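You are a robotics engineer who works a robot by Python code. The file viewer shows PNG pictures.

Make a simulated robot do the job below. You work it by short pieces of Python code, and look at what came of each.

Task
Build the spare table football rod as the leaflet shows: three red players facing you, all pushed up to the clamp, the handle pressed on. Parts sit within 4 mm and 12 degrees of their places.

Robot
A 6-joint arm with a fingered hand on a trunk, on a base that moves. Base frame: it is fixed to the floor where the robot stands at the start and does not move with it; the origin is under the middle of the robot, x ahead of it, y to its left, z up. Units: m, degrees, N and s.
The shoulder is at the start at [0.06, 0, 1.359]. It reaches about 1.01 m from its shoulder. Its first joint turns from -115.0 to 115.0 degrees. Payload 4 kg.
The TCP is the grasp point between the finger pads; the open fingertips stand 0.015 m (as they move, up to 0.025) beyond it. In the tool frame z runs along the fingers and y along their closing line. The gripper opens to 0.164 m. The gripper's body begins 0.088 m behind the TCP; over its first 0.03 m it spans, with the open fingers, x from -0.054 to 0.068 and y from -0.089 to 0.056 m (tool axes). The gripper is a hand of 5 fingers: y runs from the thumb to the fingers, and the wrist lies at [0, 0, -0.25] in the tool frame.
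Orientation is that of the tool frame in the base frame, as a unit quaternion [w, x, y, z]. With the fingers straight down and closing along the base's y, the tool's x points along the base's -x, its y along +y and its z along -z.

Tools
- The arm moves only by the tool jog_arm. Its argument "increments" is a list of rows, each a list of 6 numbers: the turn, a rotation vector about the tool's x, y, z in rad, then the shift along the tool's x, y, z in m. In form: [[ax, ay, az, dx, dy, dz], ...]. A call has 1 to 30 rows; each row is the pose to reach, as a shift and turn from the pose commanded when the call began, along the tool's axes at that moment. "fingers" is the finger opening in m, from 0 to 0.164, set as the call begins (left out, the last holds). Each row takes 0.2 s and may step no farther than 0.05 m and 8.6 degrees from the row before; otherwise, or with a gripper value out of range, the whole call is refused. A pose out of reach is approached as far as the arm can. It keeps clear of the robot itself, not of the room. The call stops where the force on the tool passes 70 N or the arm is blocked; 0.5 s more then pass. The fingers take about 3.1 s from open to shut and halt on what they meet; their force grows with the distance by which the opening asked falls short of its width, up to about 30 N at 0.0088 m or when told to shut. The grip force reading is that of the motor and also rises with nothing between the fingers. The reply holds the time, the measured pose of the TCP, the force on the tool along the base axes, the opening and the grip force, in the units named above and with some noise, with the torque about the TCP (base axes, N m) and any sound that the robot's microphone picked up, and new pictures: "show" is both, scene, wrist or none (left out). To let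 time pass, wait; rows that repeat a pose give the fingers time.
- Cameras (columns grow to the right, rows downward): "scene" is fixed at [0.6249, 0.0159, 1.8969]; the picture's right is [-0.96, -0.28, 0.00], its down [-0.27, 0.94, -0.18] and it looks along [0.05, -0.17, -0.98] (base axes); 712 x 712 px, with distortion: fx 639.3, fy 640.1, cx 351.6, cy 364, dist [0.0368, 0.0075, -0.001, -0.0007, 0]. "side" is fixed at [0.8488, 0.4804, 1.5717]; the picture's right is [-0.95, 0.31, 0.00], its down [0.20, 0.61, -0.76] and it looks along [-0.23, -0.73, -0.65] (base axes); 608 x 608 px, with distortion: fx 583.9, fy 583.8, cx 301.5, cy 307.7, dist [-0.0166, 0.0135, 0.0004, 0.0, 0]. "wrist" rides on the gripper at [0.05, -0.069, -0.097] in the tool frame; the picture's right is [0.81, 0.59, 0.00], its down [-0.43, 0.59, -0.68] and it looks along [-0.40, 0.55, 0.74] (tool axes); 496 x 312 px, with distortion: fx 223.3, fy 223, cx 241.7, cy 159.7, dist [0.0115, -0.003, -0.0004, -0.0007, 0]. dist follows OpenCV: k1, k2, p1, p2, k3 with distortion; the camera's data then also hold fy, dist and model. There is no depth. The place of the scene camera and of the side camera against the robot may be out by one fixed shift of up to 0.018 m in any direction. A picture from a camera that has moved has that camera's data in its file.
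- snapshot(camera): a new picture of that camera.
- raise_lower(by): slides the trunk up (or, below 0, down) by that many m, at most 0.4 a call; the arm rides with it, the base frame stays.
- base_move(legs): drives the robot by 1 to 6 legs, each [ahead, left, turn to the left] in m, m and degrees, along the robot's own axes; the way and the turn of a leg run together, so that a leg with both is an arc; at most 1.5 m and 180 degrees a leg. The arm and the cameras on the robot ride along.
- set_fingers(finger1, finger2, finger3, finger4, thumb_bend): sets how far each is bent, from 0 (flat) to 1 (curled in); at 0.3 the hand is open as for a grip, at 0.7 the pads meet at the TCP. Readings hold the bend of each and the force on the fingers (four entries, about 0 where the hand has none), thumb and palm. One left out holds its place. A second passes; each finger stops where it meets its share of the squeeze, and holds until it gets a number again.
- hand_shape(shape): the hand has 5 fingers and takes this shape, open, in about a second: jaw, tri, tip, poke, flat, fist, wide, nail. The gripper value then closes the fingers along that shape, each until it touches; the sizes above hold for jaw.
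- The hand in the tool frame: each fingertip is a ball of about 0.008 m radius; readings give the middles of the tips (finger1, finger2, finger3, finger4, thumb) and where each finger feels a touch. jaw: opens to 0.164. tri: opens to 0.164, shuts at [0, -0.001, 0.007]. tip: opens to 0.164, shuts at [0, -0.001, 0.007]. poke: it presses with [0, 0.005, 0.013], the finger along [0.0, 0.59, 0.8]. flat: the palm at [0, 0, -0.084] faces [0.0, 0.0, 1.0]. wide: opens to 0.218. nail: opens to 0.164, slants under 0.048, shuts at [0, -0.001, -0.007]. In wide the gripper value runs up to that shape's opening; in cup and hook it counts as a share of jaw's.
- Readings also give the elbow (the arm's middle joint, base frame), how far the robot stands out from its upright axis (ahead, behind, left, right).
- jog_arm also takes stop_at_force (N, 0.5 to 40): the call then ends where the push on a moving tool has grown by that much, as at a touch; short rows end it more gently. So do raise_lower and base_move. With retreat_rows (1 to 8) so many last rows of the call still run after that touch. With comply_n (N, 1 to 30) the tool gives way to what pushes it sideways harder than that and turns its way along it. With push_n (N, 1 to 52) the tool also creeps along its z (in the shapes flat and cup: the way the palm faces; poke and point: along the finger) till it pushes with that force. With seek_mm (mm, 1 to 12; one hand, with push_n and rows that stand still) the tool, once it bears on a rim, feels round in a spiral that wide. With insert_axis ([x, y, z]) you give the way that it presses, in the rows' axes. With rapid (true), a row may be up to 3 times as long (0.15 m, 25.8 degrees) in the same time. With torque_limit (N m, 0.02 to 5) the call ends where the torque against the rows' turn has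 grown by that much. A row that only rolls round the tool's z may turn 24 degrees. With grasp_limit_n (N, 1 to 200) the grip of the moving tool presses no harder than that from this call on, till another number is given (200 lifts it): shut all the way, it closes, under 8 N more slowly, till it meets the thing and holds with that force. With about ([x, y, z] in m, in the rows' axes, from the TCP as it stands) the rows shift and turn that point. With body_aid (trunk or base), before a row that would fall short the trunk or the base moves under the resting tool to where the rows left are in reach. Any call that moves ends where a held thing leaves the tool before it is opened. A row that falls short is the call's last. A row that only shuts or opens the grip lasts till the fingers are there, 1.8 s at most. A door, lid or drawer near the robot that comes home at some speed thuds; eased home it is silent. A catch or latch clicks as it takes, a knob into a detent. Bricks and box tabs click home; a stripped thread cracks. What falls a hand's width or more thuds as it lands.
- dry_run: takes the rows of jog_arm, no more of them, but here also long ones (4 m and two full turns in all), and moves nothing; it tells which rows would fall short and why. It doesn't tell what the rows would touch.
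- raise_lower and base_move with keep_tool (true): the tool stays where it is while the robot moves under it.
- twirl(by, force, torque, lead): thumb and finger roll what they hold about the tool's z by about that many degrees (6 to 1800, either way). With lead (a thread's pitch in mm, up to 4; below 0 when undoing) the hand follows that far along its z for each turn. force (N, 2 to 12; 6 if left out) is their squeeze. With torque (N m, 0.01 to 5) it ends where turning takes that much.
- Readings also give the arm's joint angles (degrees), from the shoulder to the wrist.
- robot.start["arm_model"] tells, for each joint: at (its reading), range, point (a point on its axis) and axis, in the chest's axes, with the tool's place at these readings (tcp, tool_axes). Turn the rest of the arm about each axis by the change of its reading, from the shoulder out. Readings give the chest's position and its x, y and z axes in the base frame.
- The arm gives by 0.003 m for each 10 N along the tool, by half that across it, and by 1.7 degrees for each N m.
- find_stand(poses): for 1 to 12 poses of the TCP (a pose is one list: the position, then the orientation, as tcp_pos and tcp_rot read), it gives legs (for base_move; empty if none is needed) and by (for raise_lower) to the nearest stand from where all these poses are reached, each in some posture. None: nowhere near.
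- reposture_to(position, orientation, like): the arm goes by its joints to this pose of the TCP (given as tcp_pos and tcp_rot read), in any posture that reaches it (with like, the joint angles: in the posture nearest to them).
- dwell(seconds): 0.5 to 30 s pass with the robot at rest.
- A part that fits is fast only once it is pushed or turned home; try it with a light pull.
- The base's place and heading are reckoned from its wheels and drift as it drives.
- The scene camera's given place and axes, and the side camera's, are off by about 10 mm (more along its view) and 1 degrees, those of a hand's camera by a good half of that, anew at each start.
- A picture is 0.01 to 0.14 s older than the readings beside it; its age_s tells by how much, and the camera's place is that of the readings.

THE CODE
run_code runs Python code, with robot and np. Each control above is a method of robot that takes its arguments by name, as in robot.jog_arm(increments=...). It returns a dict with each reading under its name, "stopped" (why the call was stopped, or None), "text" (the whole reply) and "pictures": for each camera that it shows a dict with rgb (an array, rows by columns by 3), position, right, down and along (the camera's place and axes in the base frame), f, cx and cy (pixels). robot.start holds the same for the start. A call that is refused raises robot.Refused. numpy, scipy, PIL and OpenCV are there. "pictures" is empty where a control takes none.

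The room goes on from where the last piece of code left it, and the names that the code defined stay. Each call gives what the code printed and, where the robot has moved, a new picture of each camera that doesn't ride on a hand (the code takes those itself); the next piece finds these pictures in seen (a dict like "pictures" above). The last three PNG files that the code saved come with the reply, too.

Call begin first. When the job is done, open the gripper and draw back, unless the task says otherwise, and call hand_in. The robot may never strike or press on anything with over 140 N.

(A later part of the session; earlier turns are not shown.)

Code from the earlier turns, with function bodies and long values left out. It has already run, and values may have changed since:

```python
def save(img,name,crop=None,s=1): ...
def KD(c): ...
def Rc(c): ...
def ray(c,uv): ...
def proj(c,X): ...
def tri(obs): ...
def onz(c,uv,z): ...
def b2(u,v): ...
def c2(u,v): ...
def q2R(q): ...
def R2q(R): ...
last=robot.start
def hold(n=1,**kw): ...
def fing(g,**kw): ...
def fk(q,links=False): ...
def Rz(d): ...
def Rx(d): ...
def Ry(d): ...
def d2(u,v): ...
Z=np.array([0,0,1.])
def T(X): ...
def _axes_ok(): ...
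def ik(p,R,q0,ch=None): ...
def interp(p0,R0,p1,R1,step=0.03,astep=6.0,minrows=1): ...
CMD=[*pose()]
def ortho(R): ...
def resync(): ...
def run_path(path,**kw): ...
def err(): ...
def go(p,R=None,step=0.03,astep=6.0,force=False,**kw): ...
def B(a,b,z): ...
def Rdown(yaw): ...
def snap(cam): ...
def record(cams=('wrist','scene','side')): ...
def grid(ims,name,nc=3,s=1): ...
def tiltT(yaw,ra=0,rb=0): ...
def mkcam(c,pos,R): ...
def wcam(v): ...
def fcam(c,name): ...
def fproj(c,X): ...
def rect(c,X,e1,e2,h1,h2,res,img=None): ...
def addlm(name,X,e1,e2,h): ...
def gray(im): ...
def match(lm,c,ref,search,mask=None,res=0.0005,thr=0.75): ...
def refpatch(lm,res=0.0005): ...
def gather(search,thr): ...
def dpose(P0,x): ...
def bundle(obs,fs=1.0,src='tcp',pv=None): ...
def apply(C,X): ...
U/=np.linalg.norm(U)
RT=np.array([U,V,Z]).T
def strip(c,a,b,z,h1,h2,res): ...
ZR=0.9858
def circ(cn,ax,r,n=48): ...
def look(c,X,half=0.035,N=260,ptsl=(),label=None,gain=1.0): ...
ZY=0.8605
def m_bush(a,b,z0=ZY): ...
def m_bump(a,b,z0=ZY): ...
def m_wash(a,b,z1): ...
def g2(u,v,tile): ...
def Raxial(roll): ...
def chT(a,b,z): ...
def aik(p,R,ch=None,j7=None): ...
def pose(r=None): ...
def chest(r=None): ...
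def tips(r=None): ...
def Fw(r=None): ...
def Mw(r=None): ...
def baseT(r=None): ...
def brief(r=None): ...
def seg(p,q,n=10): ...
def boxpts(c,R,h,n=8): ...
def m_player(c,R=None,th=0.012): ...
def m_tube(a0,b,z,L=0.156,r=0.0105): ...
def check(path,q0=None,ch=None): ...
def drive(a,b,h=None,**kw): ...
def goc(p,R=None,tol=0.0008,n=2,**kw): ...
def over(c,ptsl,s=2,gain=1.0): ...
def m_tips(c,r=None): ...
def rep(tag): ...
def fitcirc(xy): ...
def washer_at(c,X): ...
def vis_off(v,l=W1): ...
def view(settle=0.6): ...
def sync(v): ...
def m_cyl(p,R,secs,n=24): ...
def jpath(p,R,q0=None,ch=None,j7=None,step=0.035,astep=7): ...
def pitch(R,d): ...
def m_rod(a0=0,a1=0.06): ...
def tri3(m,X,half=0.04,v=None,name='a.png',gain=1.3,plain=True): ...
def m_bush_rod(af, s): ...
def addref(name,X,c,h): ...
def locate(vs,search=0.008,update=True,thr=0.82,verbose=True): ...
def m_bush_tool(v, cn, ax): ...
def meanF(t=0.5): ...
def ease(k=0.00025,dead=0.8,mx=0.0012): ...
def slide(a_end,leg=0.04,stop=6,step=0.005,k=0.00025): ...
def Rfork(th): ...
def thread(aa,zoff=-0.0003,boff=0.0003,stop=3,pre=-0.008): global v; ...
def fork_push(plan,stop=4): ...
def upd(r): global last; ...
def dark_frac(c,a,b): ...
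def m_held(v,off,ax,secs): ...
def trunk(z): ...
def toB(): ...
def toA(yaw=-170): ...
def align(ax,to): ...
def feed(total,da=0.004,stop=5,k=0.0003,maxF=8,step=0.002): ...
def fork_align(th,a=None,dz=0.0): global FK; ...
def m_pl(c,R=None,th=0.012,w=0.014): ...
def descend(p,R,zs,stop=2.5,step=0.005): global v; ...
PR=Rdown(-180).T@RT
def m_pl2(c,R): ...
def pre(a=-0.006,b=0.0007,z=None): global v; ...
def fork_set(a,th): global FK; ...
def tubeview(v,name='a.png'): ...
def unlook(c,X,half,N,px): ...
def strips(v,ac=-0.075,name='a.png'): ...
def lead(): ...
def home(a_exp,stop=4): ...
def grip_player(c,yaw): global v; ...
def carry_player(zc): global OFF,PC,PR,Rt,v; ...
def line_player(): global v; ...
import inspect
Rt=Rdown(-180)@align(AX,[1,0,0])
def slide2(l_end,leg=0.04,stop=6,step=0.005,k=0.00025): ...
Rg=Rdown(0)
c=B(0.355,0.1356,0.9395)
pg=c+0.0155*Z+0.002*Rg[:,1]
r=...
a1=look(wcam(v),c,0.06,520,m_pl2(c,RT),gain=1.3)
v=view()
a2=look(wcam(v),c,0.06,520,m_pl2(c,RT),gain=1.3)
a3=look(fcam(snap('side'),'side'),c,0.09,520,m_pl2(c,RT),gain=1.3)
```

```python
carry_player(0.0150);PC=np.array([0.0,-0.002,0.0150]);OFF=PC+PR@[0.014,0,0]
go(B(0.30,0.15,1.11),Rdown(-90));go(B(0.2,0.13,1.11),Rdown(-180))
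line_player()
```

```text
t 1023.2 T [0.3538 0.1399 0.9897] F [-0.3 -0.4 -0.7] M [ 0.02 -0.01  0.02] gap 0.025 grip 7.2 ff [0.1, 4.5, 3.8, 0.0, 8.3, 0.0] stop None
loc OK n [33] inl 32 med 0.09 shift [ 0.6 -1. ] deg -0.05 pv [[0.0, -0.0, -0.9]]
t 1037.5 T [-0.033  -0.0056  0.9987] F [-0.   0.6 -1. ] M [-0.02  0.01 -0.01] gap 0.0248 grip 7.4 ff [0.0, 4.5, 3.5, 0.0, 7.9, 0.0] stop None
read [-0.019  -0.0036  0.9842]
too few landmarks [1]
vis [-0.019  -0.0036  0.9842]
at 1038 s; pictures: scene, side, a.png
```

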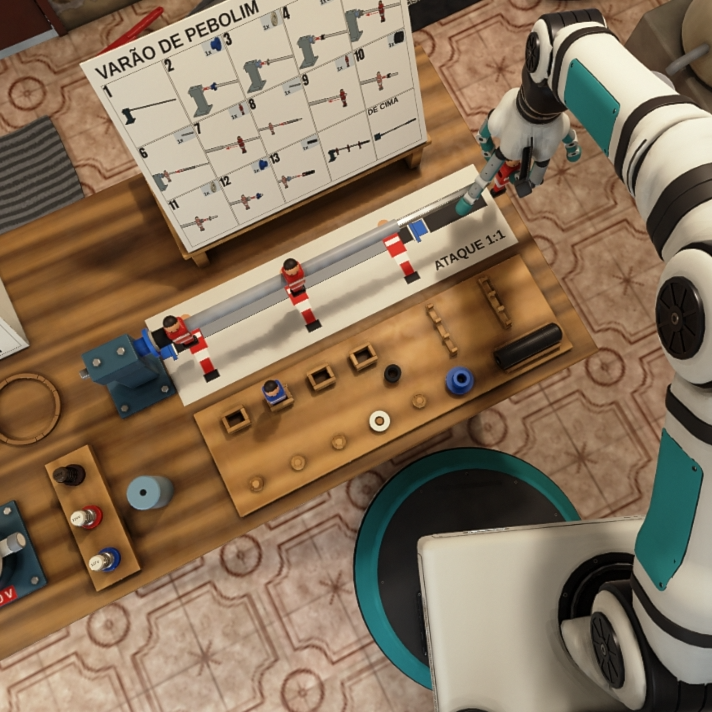

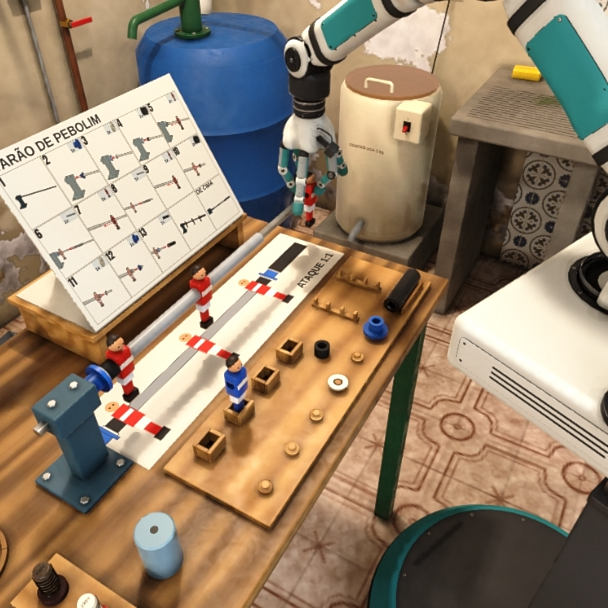

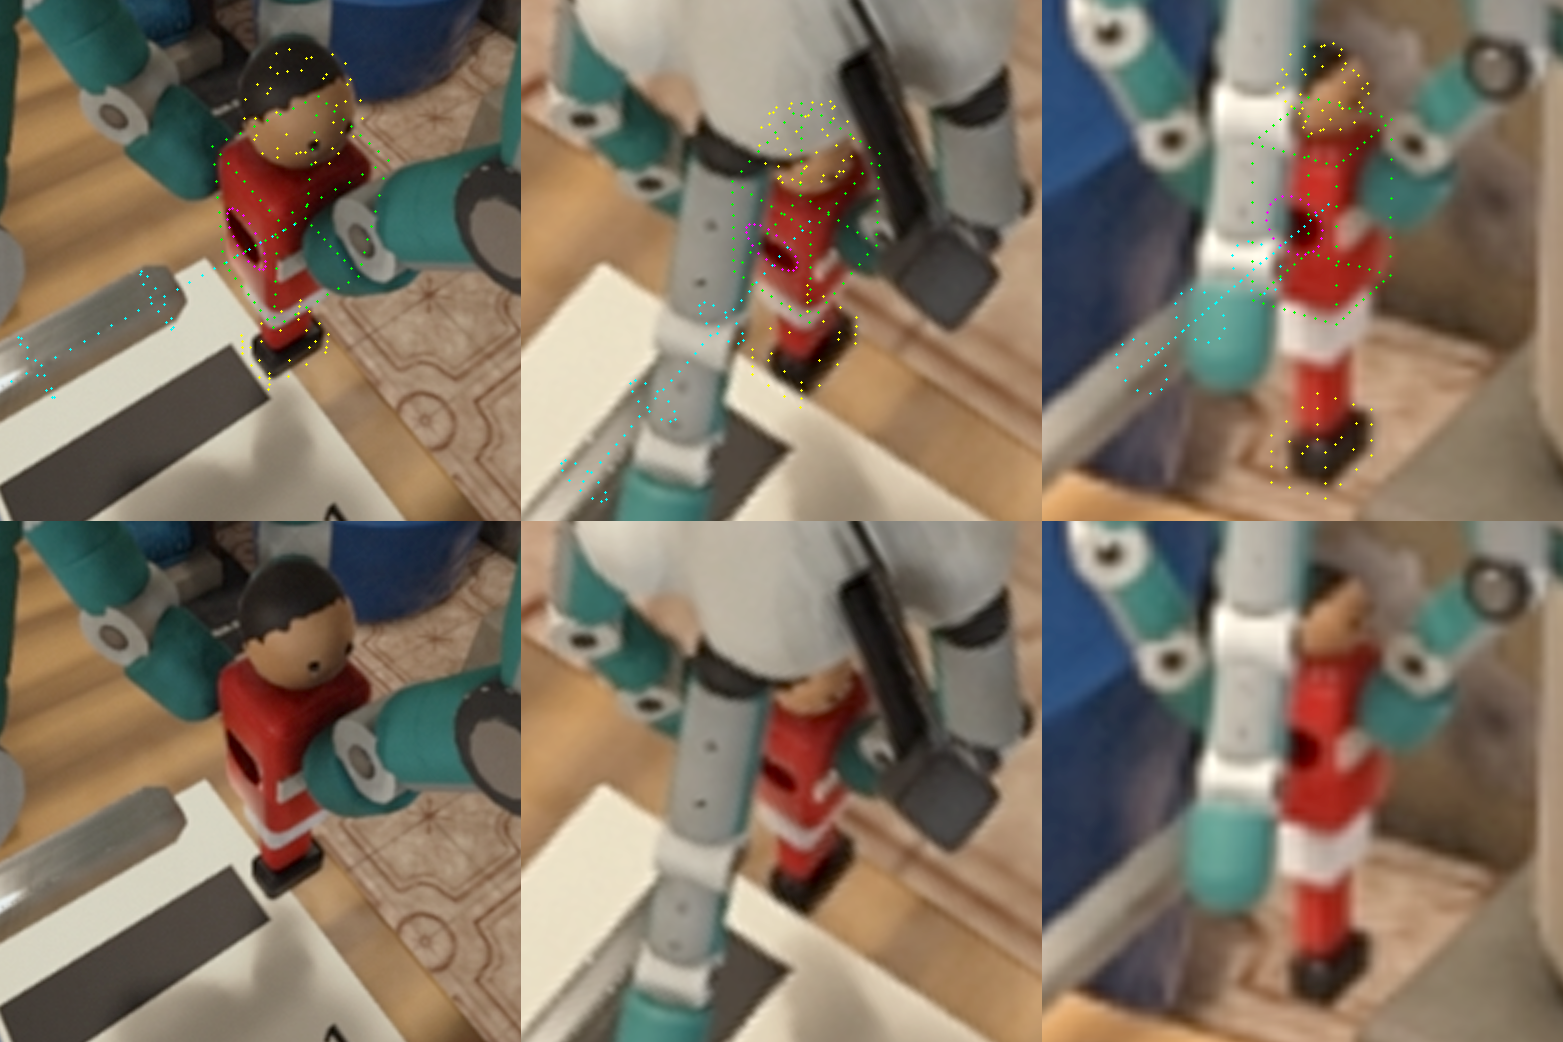

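```python
PC=np.array([0.0,-0.002,0.0141]);OFF=PC+PR@[0.014,0,0]
pre(b=0.0002,z=ZR-0.0003)
v=view();sync(v);print(T(v['p']+v['R']@OFF))
e=B(0,0.0002,ZR-0.0002)-(v['p']+v['R']@OFF);e-=U*(e@U);print(e)
if np.linalg.norm(e)>0.001: go(CMD[0]+0.7*e,Rt);v=view();sync(v);print(T(v['p']+v['R']@OFF))
ok=feed(0.04,0.004,stop=4);print(ok)
v=view();locate([v],update=False);print(T(v['p']+v['R']@OFF))
cp=v['p']+v['R']@PC;cs=tri3(m_pl2(cp,v['R']@PR)+m_rod(),cp-0.012*Z+0.01*U,half=0.065,v=v)
```

```text
too few landmarks [1]
pre [-0.01    0.0021  0.9849]
[-0.0077  0.      0.9867]
[-0.0001  0.0001 -0.0011]
[-0.0075 -0.0009  0.9849]
F0 [ 0.1 -0.4 -0.5] F [ 0.4 -0.1 -0.6] M [-0.01  0.01  0.02] at [-0.0011 -0.0006  0.9856]
F0 [ 0.  -0.1 -0.4] F [-0.1  0.6 -0.3] M [ 0.   -0.03 -0.04] at [ 0.0022 -0.0004  0.9863]
F0 [ 0.2  0.2 -0.3] F [-1.4  0.2  0.1] M [-0.02 -0.02  0.  ] at [ 0.0067 -0.0009  0.9858]
F0 [-0.2 -0.  -0.1] F [-0.1  1.1  0. ] M [ 0.   -0.01 -0.01] at [ 0.0112 -0.0013  0.9868]
F0 [-0.4 -0.  -0.3] F [-1.2  0.2  1.3] M [0.02 0.04 0.04] at [0.0123 0.0011 0.9855]
F0 [-0.6 -0.1  1.8] F [-0.1  0.7  0.6] M [0.01 0.01 0.01] at [ 0.0166 -0.0003  0.9853]
F0 [-0.3 -0.2  0.8] F [-0.7  0.2  0.5] M [0.03 0.02 0.01] at [0.0205 0.0003 0.9865]
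F0 [-0.2  1.4  0.5] F [-0.2 -0.2 -0.3] M [-0.03 -0.01  0.01] at [ 0.025  -0.0007  0.9859]
F0 [-0.2 -0.4 -0.3] F [ 0.7  0.6 -0.9] M [-0.01 -0.   -0.01] at [ 0.0285 -0.      0.9868]
F0 [-0.1  0.1 -0.1] F [-0.4  0.   0.5] M [-0.04 -0.02  0.03] at [ 0.0344 -0.0002  0.9863]
True
loc OK n [10] inl 8 med 0.27 shift [-0.4  0.7] deg 0.07 pv [[-0.0, 0.1, -0.7]]
[0.0336 0.0011 0.9853]
at 1058 s; pictures: scene, side, a.png
```

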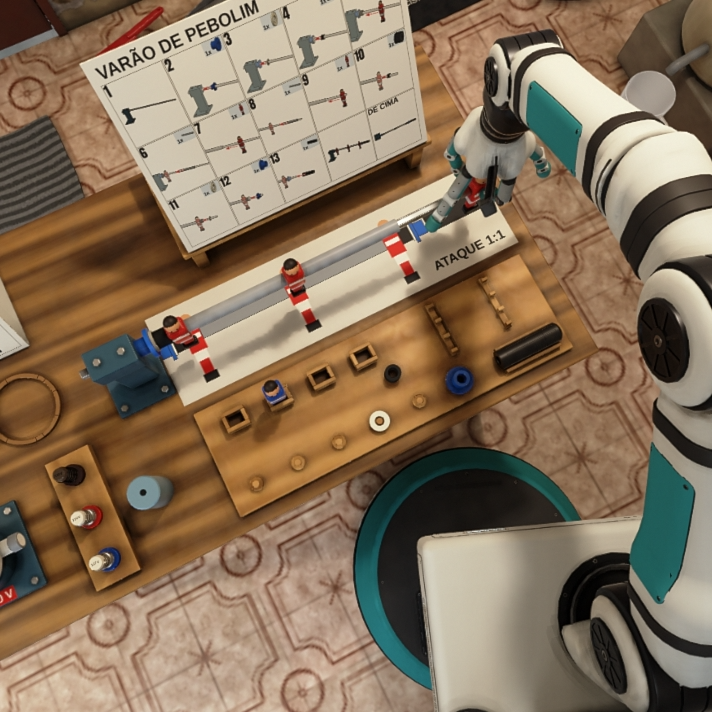

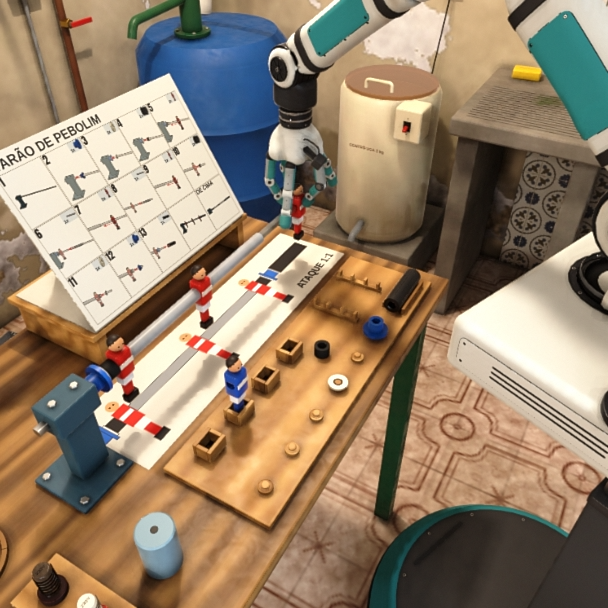

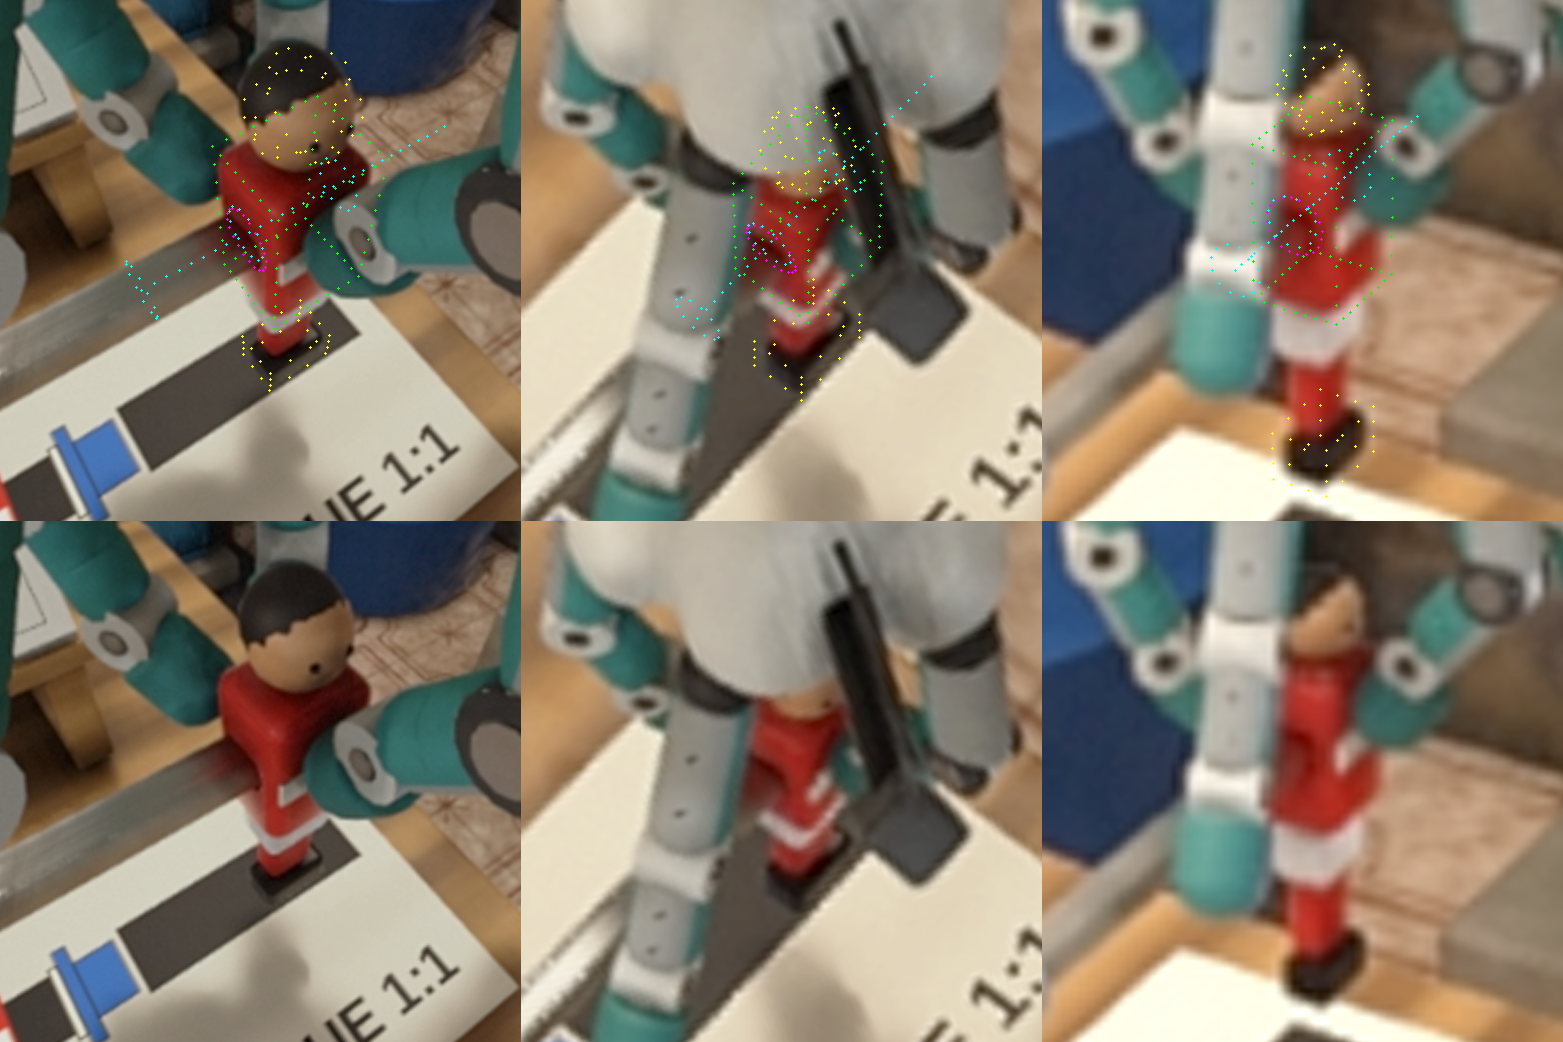

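```python
ok=slide(0.125);print(ok,lead())
if ok:
    r=home(0.159);print(r['stopped'],last['finger forces'])
v=view();locate([v],update=False);print(T(v['p']+v['R']@OFF))
cp=v['p']+v['R']@PC;cs=tri3(m_pl2(cp,v['R']@PR),cp-0.012*Z+0.02*U,half=0.075,v=v)
```

```text
cmd [ 0.0586 -0.0026  0.9996] read [ 0.0601 -0.0006  0.9991] F0 [-0.2  0.1  0.1] F [-0.5  0.7  2.6] [0.0, 4.8, 3.9, 0.0, 8.3, 0.0]
cmd [ 0.0986 -0.0026  1.0002] read [ 0.1004 -0.0022  1.0006] F0 [-0.9 -0.7  2.6] F [-0.1 -0.1 -0.1] [0.0, 4.2, 3.5, 0.1, 7.9, 0.0]
cmd [ 0.125  -0.0026  1.0002] read [ 0.1265 -0.0019  1.0002] F0 [-0.  -0.3 -0.1] F [0.1 0.3 0.2] [0.0, 4.4, 3.7, 0.1, 8.1, 0.0]
True 0.14048284690139975
STOPPED stopped in row 16: the force on the tool changed by as much as was asked; the commanded pose now lies on the row's line, as far along as the tool got
home: lead 0.1579614920931896 expected 0.159 F [-0.3 -0.3 -0.8] [-2.7  0.6  0.5]
stopped in row 16: the force on the tool changed by as much as was asked; the commanded pose now lies on the row's line, as far along as the tool got [0.0, 4.6, 3.4, 0.0, 8.4, 0.0]
loc OK n [25] inl 24 med 0.2 shift [-0.7  0.3] deg 0.0 pv [[-0.1, 0.0, 0.6]]
[0.1577 0.0007 0.9854]
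at 1071 s; pictures: scene, side, a.png
```

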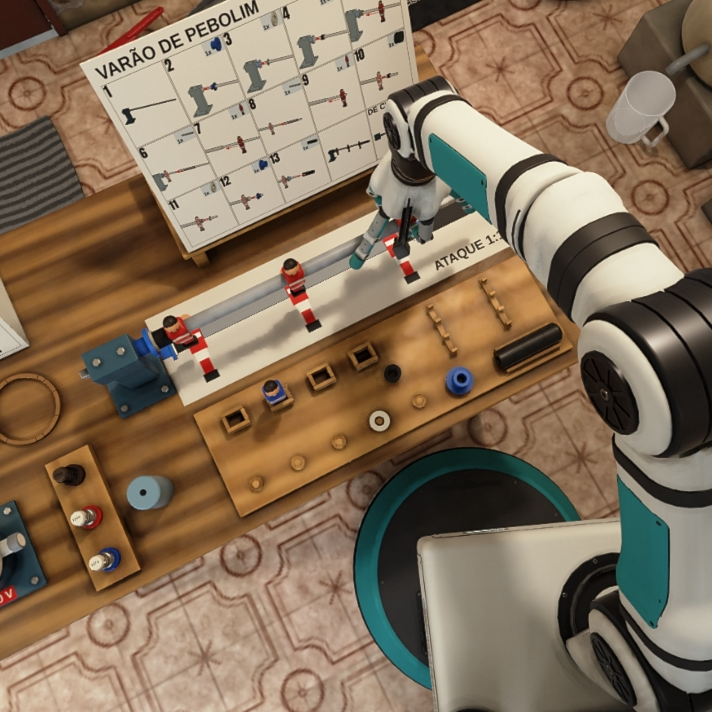

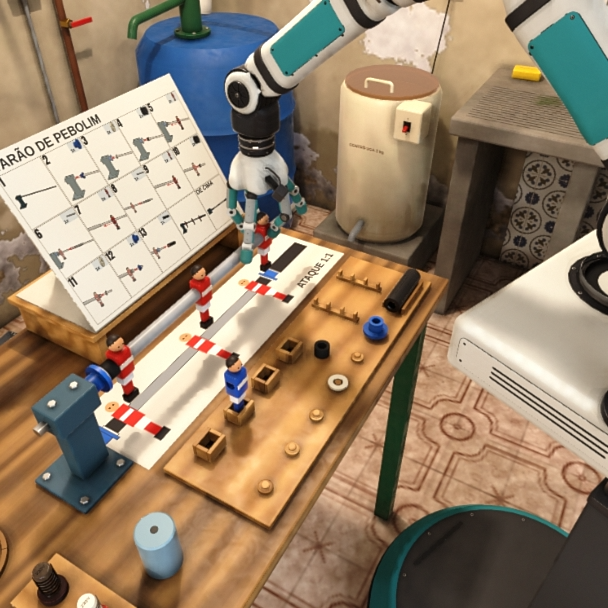

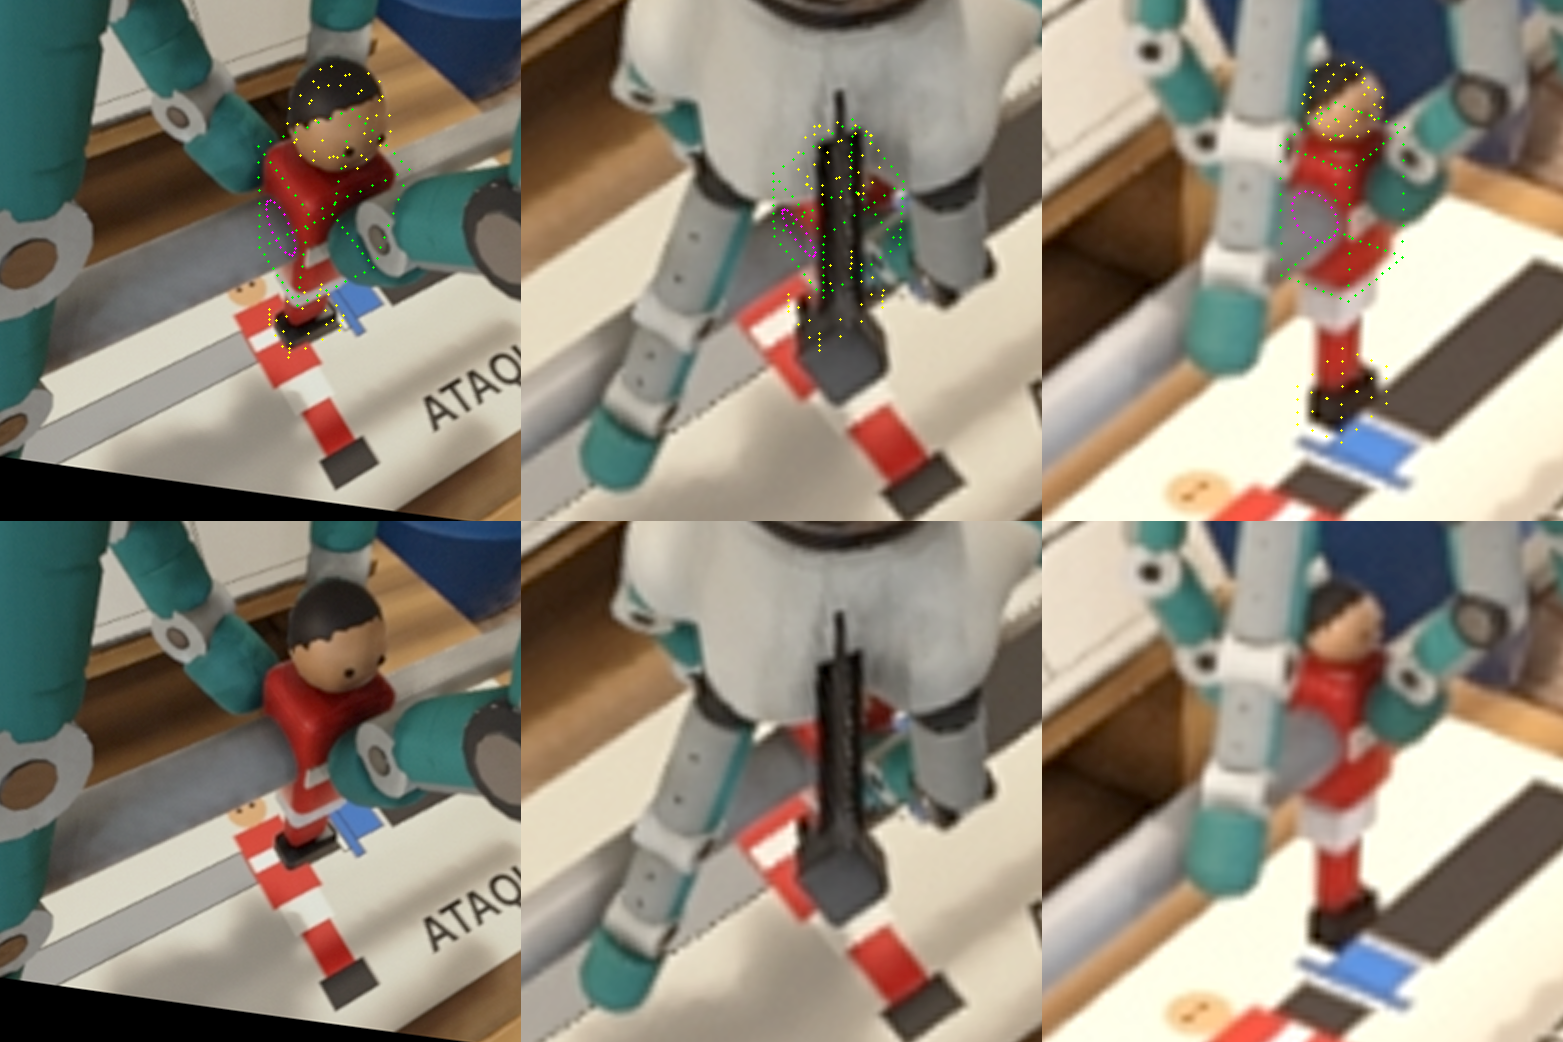

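```python
sync(v);fing(0.056);brief()
r=go(CMD[0]+0.10*Z,step=0.008,stop_at_force=3);brief();assert not r['stopped']
go(B(0.22,0.16,1.09),Rdown(-170));upd(robot.hand_shape(shape='jaw'));resync();fing(0.045)
v=view();locate([v]);sync(v)
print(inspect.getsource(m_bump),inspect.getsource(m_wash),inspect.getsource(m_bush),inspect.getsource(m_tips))
Rg=Rdown(-154);ft=np.array(last['fingertips']);print((ft@Rg.T@RT).round(4))
go(B(0.2504,0.1817,0.95),Rg,step=0.015);v=view();locate([v],update=False);sync(v)
cb=B(0.2504,0.1817,0.8705)
tp=[circ(B(0.2504,0.1817,0.881)+Rg@t,Z,0.008,12) for t in ft]
cs=tri3(m_cyl(0.2504,0.1817,0.8605,0.8805,0.0115)+[np.vstack(tp)] if False else m_bump(0.2504,0.1817)+[np.vstack(tp)],cb,half=0.075,v=v)
```

```text
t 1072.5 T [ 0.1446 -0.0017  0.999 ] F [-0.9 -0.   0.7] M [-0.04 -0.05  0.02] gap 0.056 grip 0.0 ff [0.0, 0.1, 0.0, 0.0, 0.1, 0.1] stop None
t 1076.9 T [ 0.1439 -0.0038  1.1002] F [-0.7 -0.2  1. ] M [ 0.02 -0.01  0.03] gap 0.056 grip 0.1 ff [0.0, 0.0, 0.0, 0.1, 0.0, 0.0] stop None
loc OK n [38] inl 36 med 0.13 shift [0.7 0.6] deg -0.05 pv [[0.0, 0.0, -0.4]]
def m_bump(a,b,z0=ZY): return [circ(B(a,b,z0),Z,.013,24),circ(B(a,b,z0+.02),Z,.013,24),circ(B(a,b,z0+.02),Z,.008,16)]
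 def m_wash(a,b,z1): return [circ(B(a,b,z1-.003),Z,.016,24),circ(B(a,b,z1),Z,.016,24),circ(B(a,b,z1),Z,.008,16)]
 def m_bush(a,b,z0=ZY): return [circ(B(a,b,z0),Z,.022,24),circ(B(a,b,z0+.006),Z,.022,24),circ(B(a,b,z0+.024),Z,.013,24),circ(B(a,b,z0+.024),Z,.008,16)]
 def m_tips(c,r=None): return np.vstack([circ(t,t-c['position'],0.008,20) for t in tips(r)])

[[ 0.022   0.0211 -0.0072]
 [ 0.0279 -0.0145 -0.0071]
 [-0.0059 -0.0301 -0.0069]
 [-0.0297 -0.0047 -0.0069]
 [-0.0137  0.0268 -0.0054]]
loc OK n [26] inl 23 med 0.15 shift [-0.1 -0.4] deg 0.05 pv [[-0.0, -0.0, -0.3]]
at 1086 s; pictures: scene, side, a.png
```

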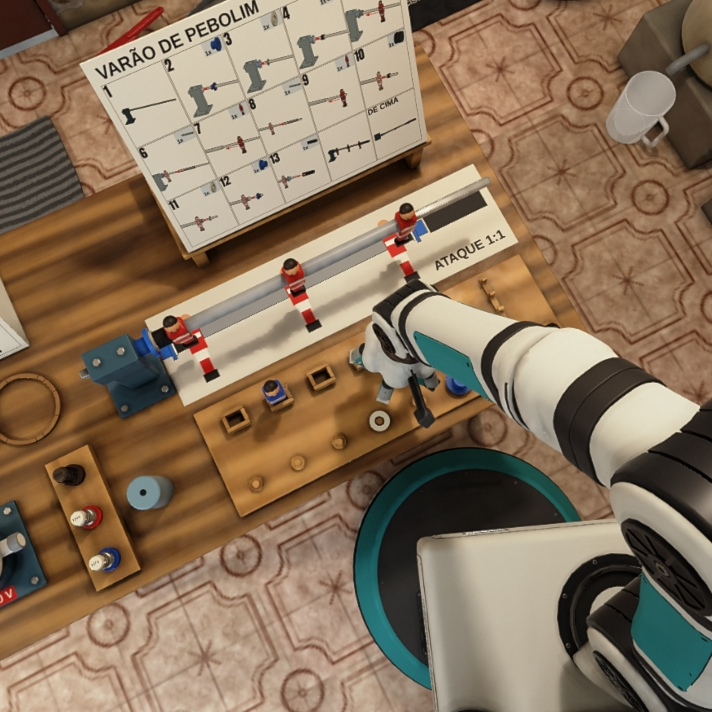

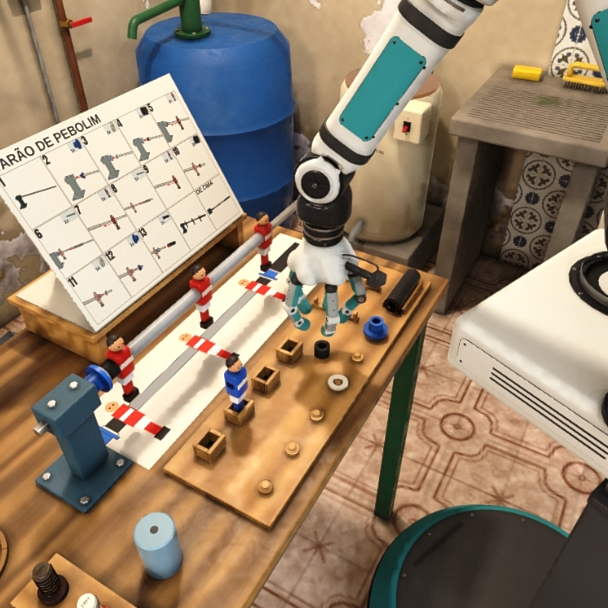

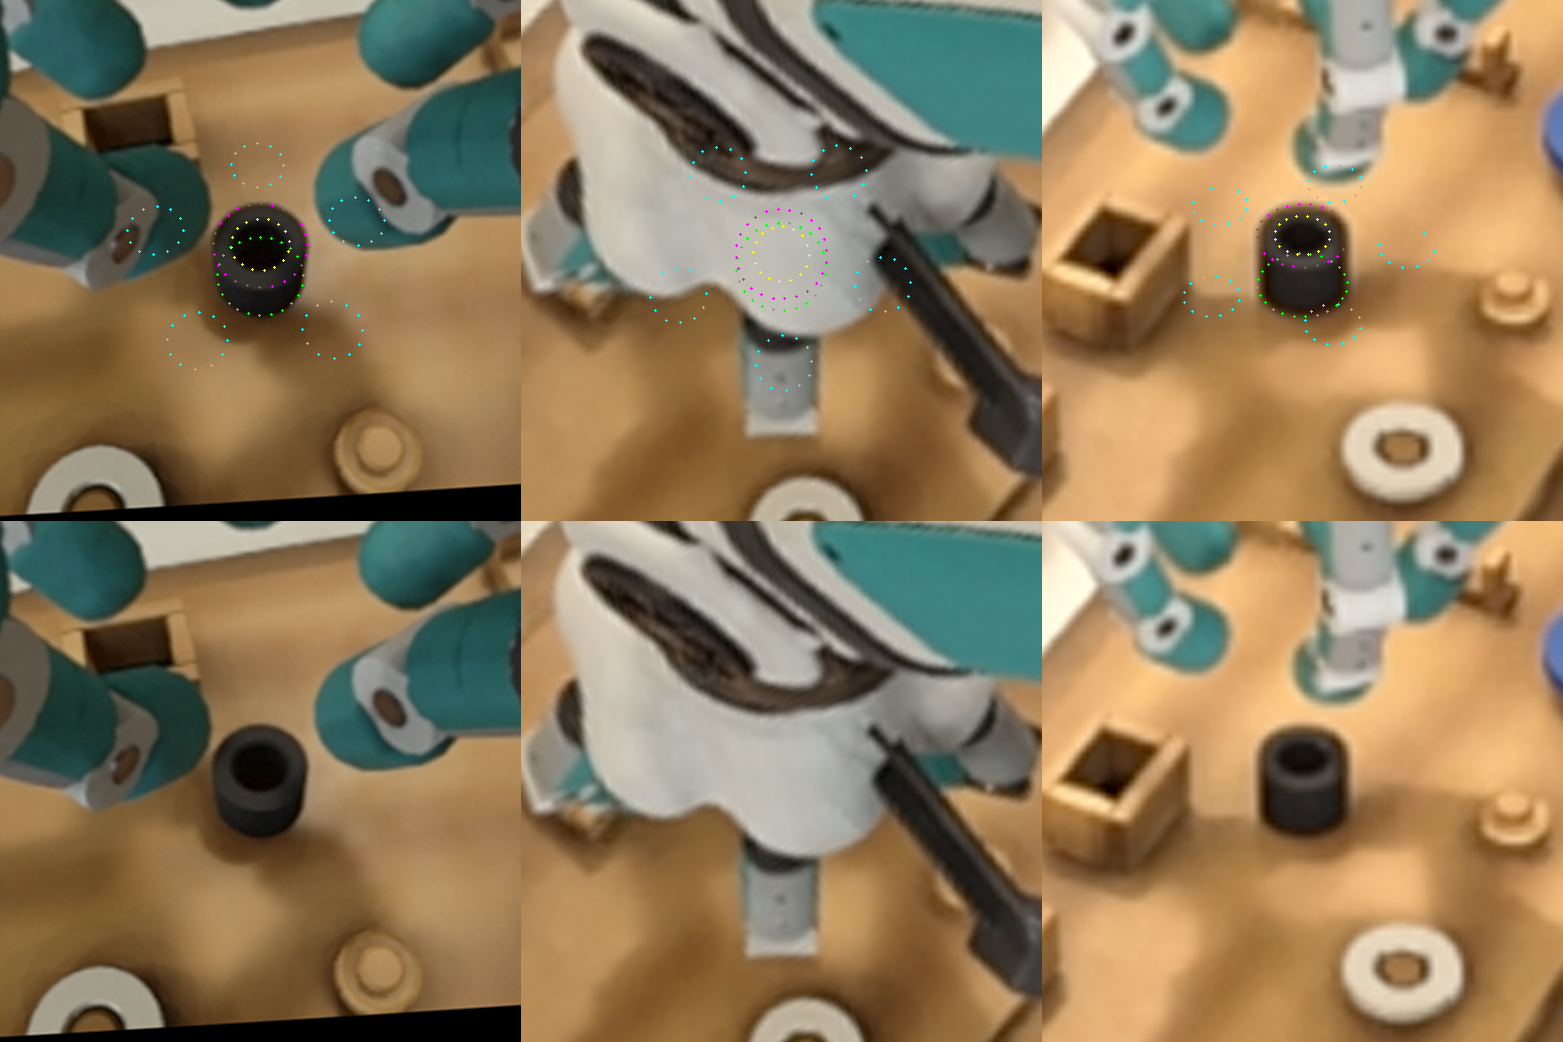

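```python
pg=B(0.2504,0.1817,0.8805)
ok=descend(pg,Rg,[0.035,0.018,0.007,0.0]);print(ok)
a1=look(wcam(v),cb,0.05,520,m_bump(0.2504,0.1817),gain=1.3)
assert ok
if np.linalg.norm(pg-v['p'])>0.0012: go(pg,Rg)
fing(0.035);hold(3)
hold(8,fingers=0.0,grasp_limit_n=7);hold(4);brief();print(np.array(last['fingertips']),last.get('touch'))
v=view();locate([v],update=False);sync(v);print(T(v['p']))
OFF=v['R'].T@(B(0.2504,0.1817,ZY)-v['p']);AX=v['R'].T@(-Z);print(OFF,AX)
BUMP=[(0,0.013),(0,0.008),(-0.02,0.013),(-0.02,0.008)]
a2=look(wcam(v),cb,0.05,520,m_held(v,OFF,AX,BUMP),gain=1.3)
r=go(CMD[0]+0.04*Z,step=0.005,stop_at_force=4);brief();v=view();sync(v)
a3=look(wcam(v),cb+0.04*Z,0.05,520,m_held(v,OFF,AX,BUMP),gain=1.3)
grid([a1,a2,a3],'a.png',3)
```

```text
0.035 [0.2535 0.1827 0.9143] [0.0, 0.0, 0.1, 0.0, 0.0, 0.0]
0.018 [0.2504 0.1819 0.8993] [0.0, 0.0, 0.0, 0.1, 0.0, 0.1]
0.007 [0.2499 0.182  0.8874] [0.0, 0.1, 0.0, 0.1, 0.0, 0.1]
0.0 [0.2511 0.1821 0.8815] [0.0, 0.0, 0.1, 0.1, 0.1, 0.0]
True
t 1099.4 T [0.2511 0.1815 0.8793] F [-0.7 -0.6 -0.3] M [-0.02  0.01  0.  ] gap 0.022 grip 5.7 ff [4.6, 5.6, 4.6, 4.9, 5.7, 0.0] stop None
[[ 0.0181 -0.0062  0.0056]
 [ 0.0103  0.0164  0.0058]
 [-0.0112  0.0152  0.0068]
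 [-0.0187 -0.0064  0.006 ]
 [ 0.0003 -0.0192  0.0066]] [[0.0134, -0.0061, 0.006], [0.0084, 0.0097, 0.0058], [-0.0073, 0.0108, 0.0059], [-0.0124, -0.0026, 0.006], [-0.0014, -0.0134, 0.0063]]
loc OK n [9] inl 9 med 0.11 shift [-0.9  0.7] deg -0.04 pv [[-0.1, 0.1, 0.5]]
[0.2499 0.1821 0.8796]
[0.0002 0.0006 0.0191] [-0.0028  0.0043  1.    ]
t 1102.3 T [0.2492 0.179  0.9206] F [ 0.6  1.  -0.2] M [ 0.    0.   -0.01] gap 0.0227 grip 5.3 ff [4.8, 5.7, 5.0, 4.5, 5.6, 0.1] stop None
at 1103 s; pictures: scene, side, a.png
```

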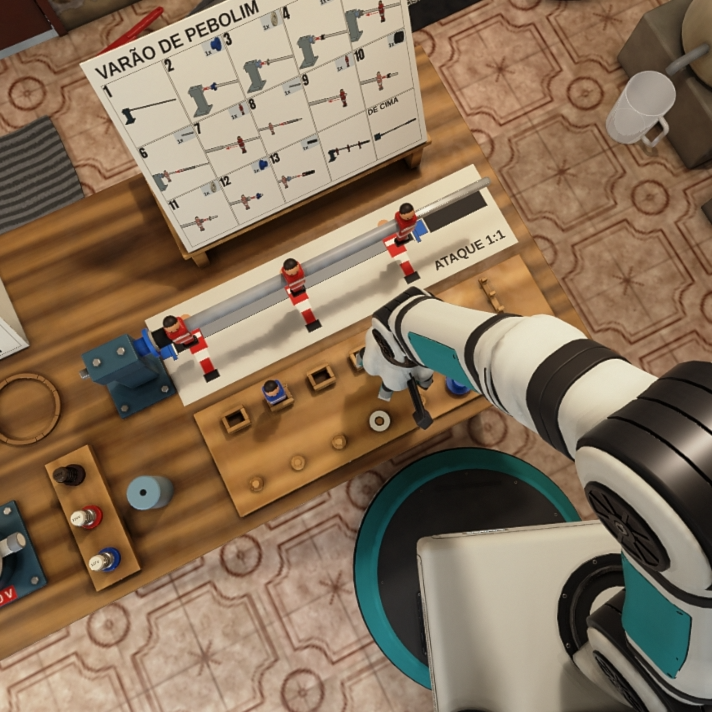

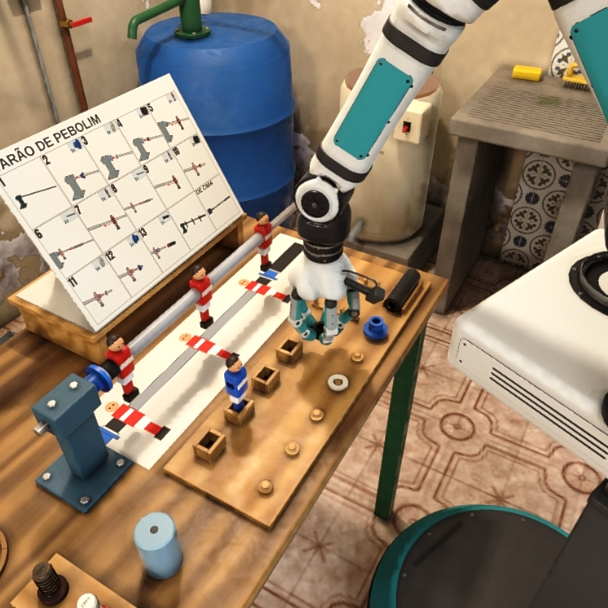

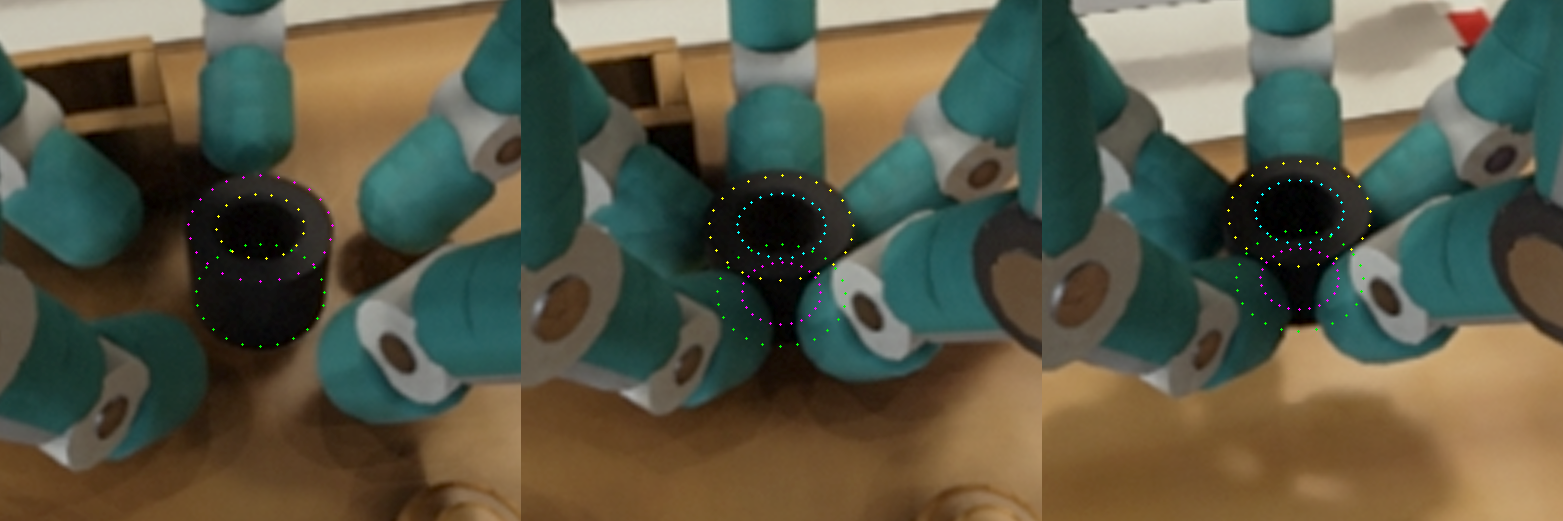

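```python
go(B(0.25,0.18,1.06),step=0.02)
v=toB()
OFF=np.array([0.0003,0.0009,0.0188]);AX=np.array([0,0.0,1.0]);Rt=Raxial(0)
go(B(-0.045,0.0003,ZR+0.03)-Rt@OFF,Rt,step=0.015);go(B(-0.022,0.0003,ZR)-Rt@OFF,Rt,step=0.008);brief()
v=view();print('read',T(v['p']+v['R']@OFF));locate([v],update=False);print('vis',T(v['p']+v['R']@OFF))
cs=tri3(m_held(v,OFF,AX,BUMP)+m_rod(),v['p']+v['R']@OFF,half=0.04,v=v)
```

```text
loc OK n [25] inl 24 med 0.09 shift [-0.8 -0.6] deg 0.02 pv [[-0.0, -0.0, -0.1]]
base [  -0.508    0.618 -109.498] stopped None stands [0.412, 0.316, 0.366, 0.315]
loc OK n [17] inl 17 med 0.1 shift [0.1 1.6] deg 0.02 pv [[0.0, 0.0, 0.3]]
loc OK n [36] inl 36 med 0.12 shift [-0.   0.1] deg -0.0 pv [[-0.0, 0.0, 0.4]]
[  -0.5082    0.6197 -109.4848]
t 1117.6 T [-0.0921  0.0015  1.08  ] F [-0.2  0.1 -0.3] M [ 0.    0.04 -0.02] gap 0.0217 grip 7.4 ff [6.3, 6.7, 5.3, 5.9, 6.7, 0.0] stop None
t 1120.4 T [-0.0395 -0.0005  0.9853] F [ 0.3 -0.5 -0.3] M [0.05 0.04 0.  ] gap 0.0217 grip 6.7 ff [5.9, 7.2, 5.2, 5.4, 6.6, 0.0] stop None
read [-0.0211 -0.001   0.9855]
loc OK n [19] inl 19 med 0.11 shift [0.4 0. ] deg -0.01 pv [[0.0, 0.0, 1.3]]
vis [-0.0207 -0.0009  0.9867]
at 1121 s; pictures: scene, side, a.png
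```

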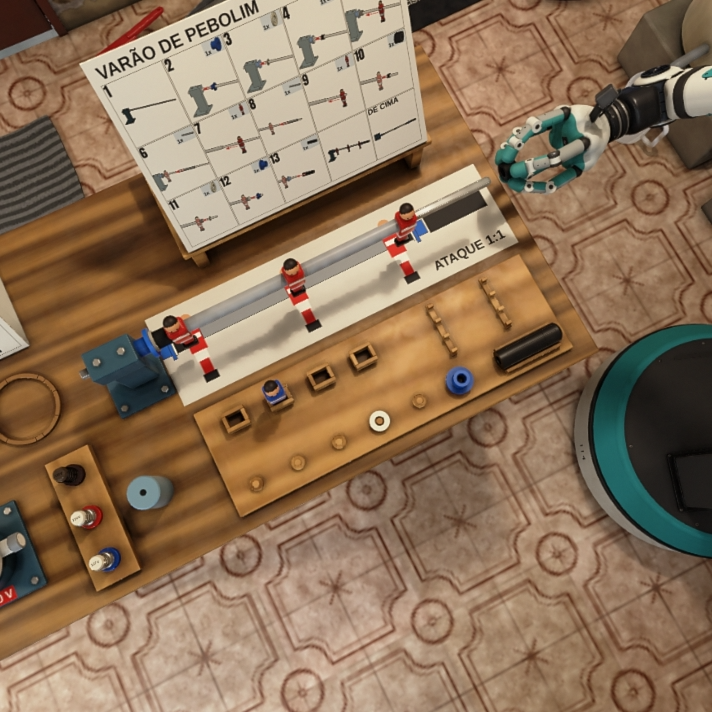

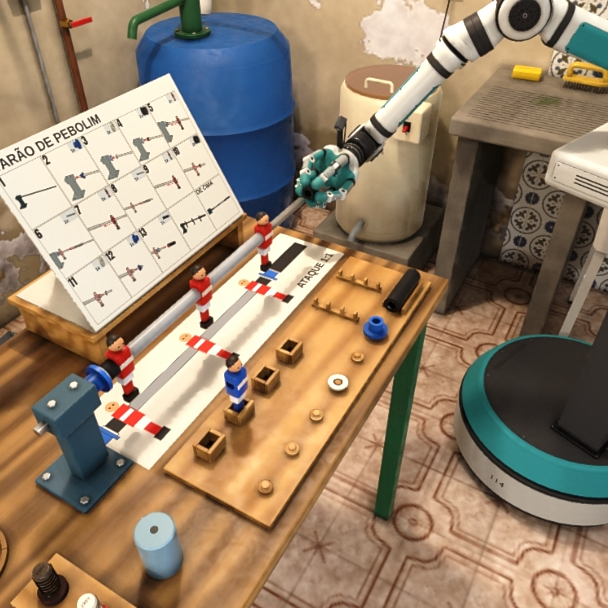

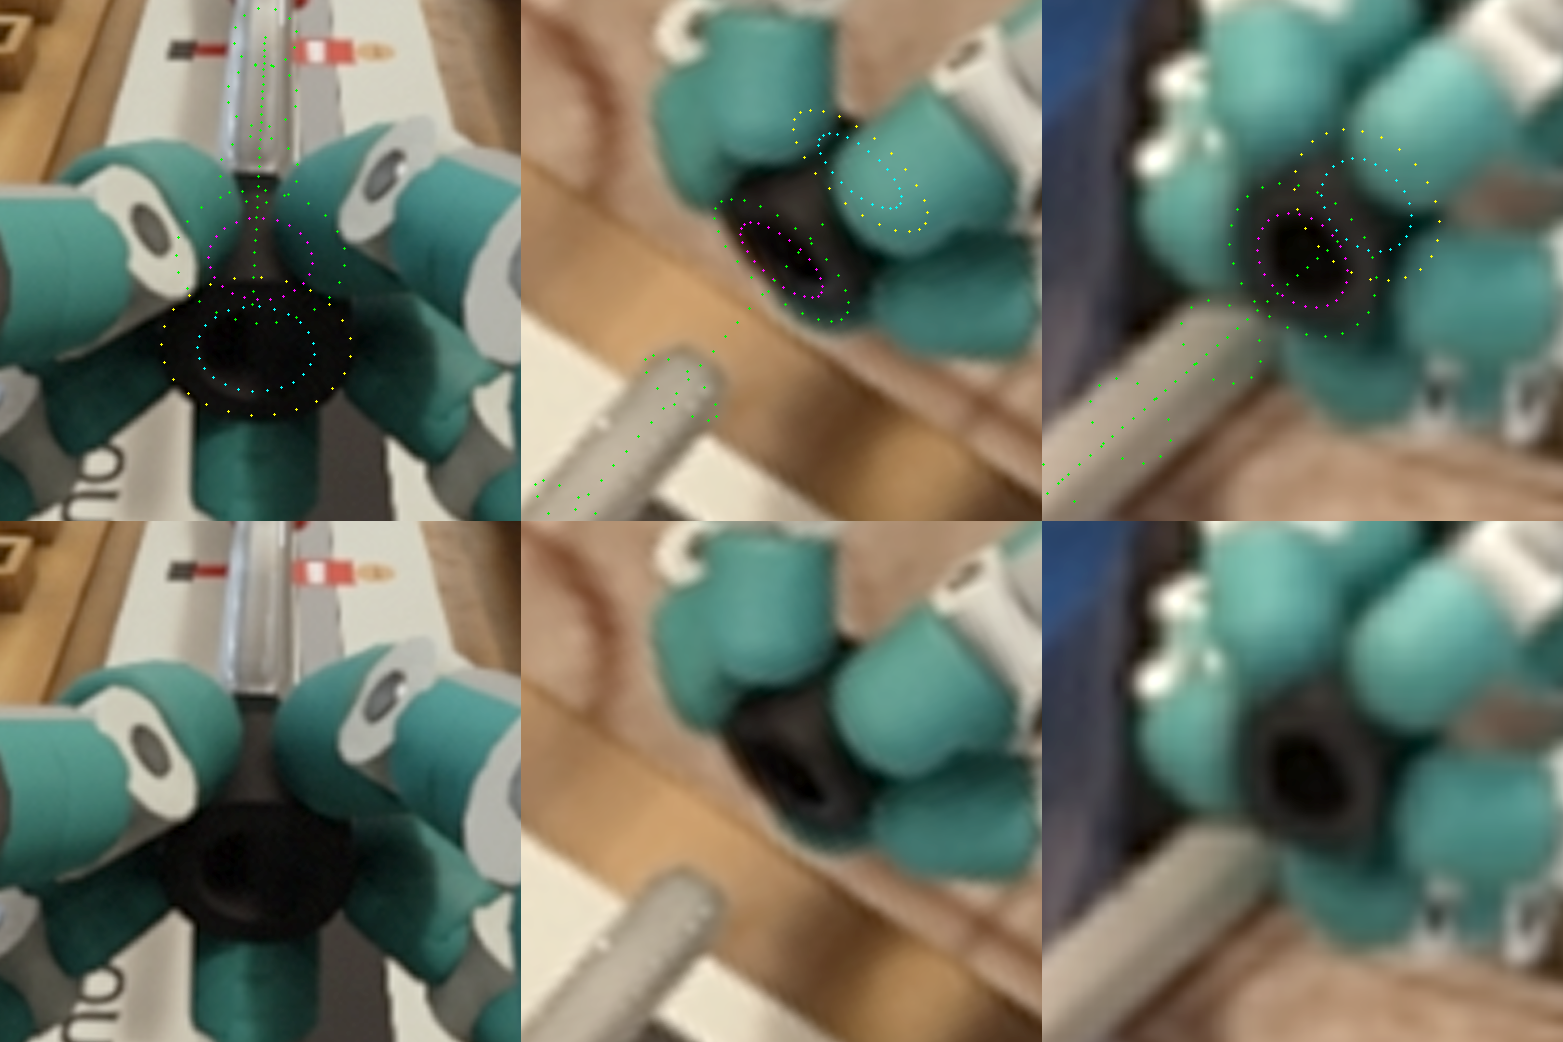

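```python
ok=thread([-0.002,0.002,0.006,0.012,0.022,0.04,0.06,0.08]);print(ok)
v=view()
cs=tri3(m_held(v,OFF,AX,BUMP),v['p']+v['R']@OFF,half=0.06,v=v)
```

```text
pre [-0.0081  0.0003  0.9845]
t 1123.6 T [-0.0211  0.0018  0.986 ] F [-0.2 -0.1 -0.1] M [ 0.04 -0.   -0.01] gap 0.0231 grip 7.4 ff [5.6, 6.9, 5.0, 6.6, 5.9, 0.0] stop None
t 1124.4 T [-0.016   0.0024  0.9853] F [0.8 0.1 0.4] M [ 0.02 -0.02 -0.01] gap 0.0231 grip 7.1 ff [5.6, 6.9, 5.0, 6.6, 5.8, 0.0] stop None
t 1126.4 T [-0.0134  0.0019  0.9849] F [-1.  -1.9 -0.5] M [-0.01 -0.04 -0.05] gap 0.0226 grip 6.8 ff [5.6, 7.5, 5.4, 6.0, 6.0, 0.0] stop None
t 1128.8 T [-0.0073  0.0009  0.9857] F [-0.6 -0.   0.7] M [-0.02 -0.02 -0.01] gap 0.0221 grip 6.9 ff [5.2, 6.5, 5.3, 6.4, 6.7, 0.0] stop None
t 1130.3 T [ 0.0037 -0.0002  0.9853] F [0.6 2.  0.3] M [ 0.   -0.01 -0.01] gap 0.0224 grip 5.0 ff [3.1, 4.8, 3.8, 3.9, 5.3, 0.0] stop None
t 1132.3 T [0.0205 0.0017 0.9861] F [ 0.1 -0.2  0.6] M [ 0.02  0.01 -0.02] gap 0.0224 grip 4.8 ff [3.2, 5.2, 3.7, 3.8, 4.8, 0.0] stop None
t 1134.4 T [0.0414 0.0009 0.9853] F [-0.6 -1.  -0.9] M [ 0.02 -0.03  0.02] gap 0.0223 grip 5.2 ff [3.2, 4.4, 4.2, 4.0, 5.2, 0.0] stop None
t 1136.4 T [0.0597 0.0011 0.9859] F [-0.7 -0.6 -1.5] M [ 0.04 -0.03 -0.02] gap 0.0223 grip 5.1 ff [3.2, 4.7, 4.4, 4.0, 5.0, 0.0] stop None
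end [0.0807 0.0012 0.9864]
True
at 1138 s; pictures: scene, side, a.png
```

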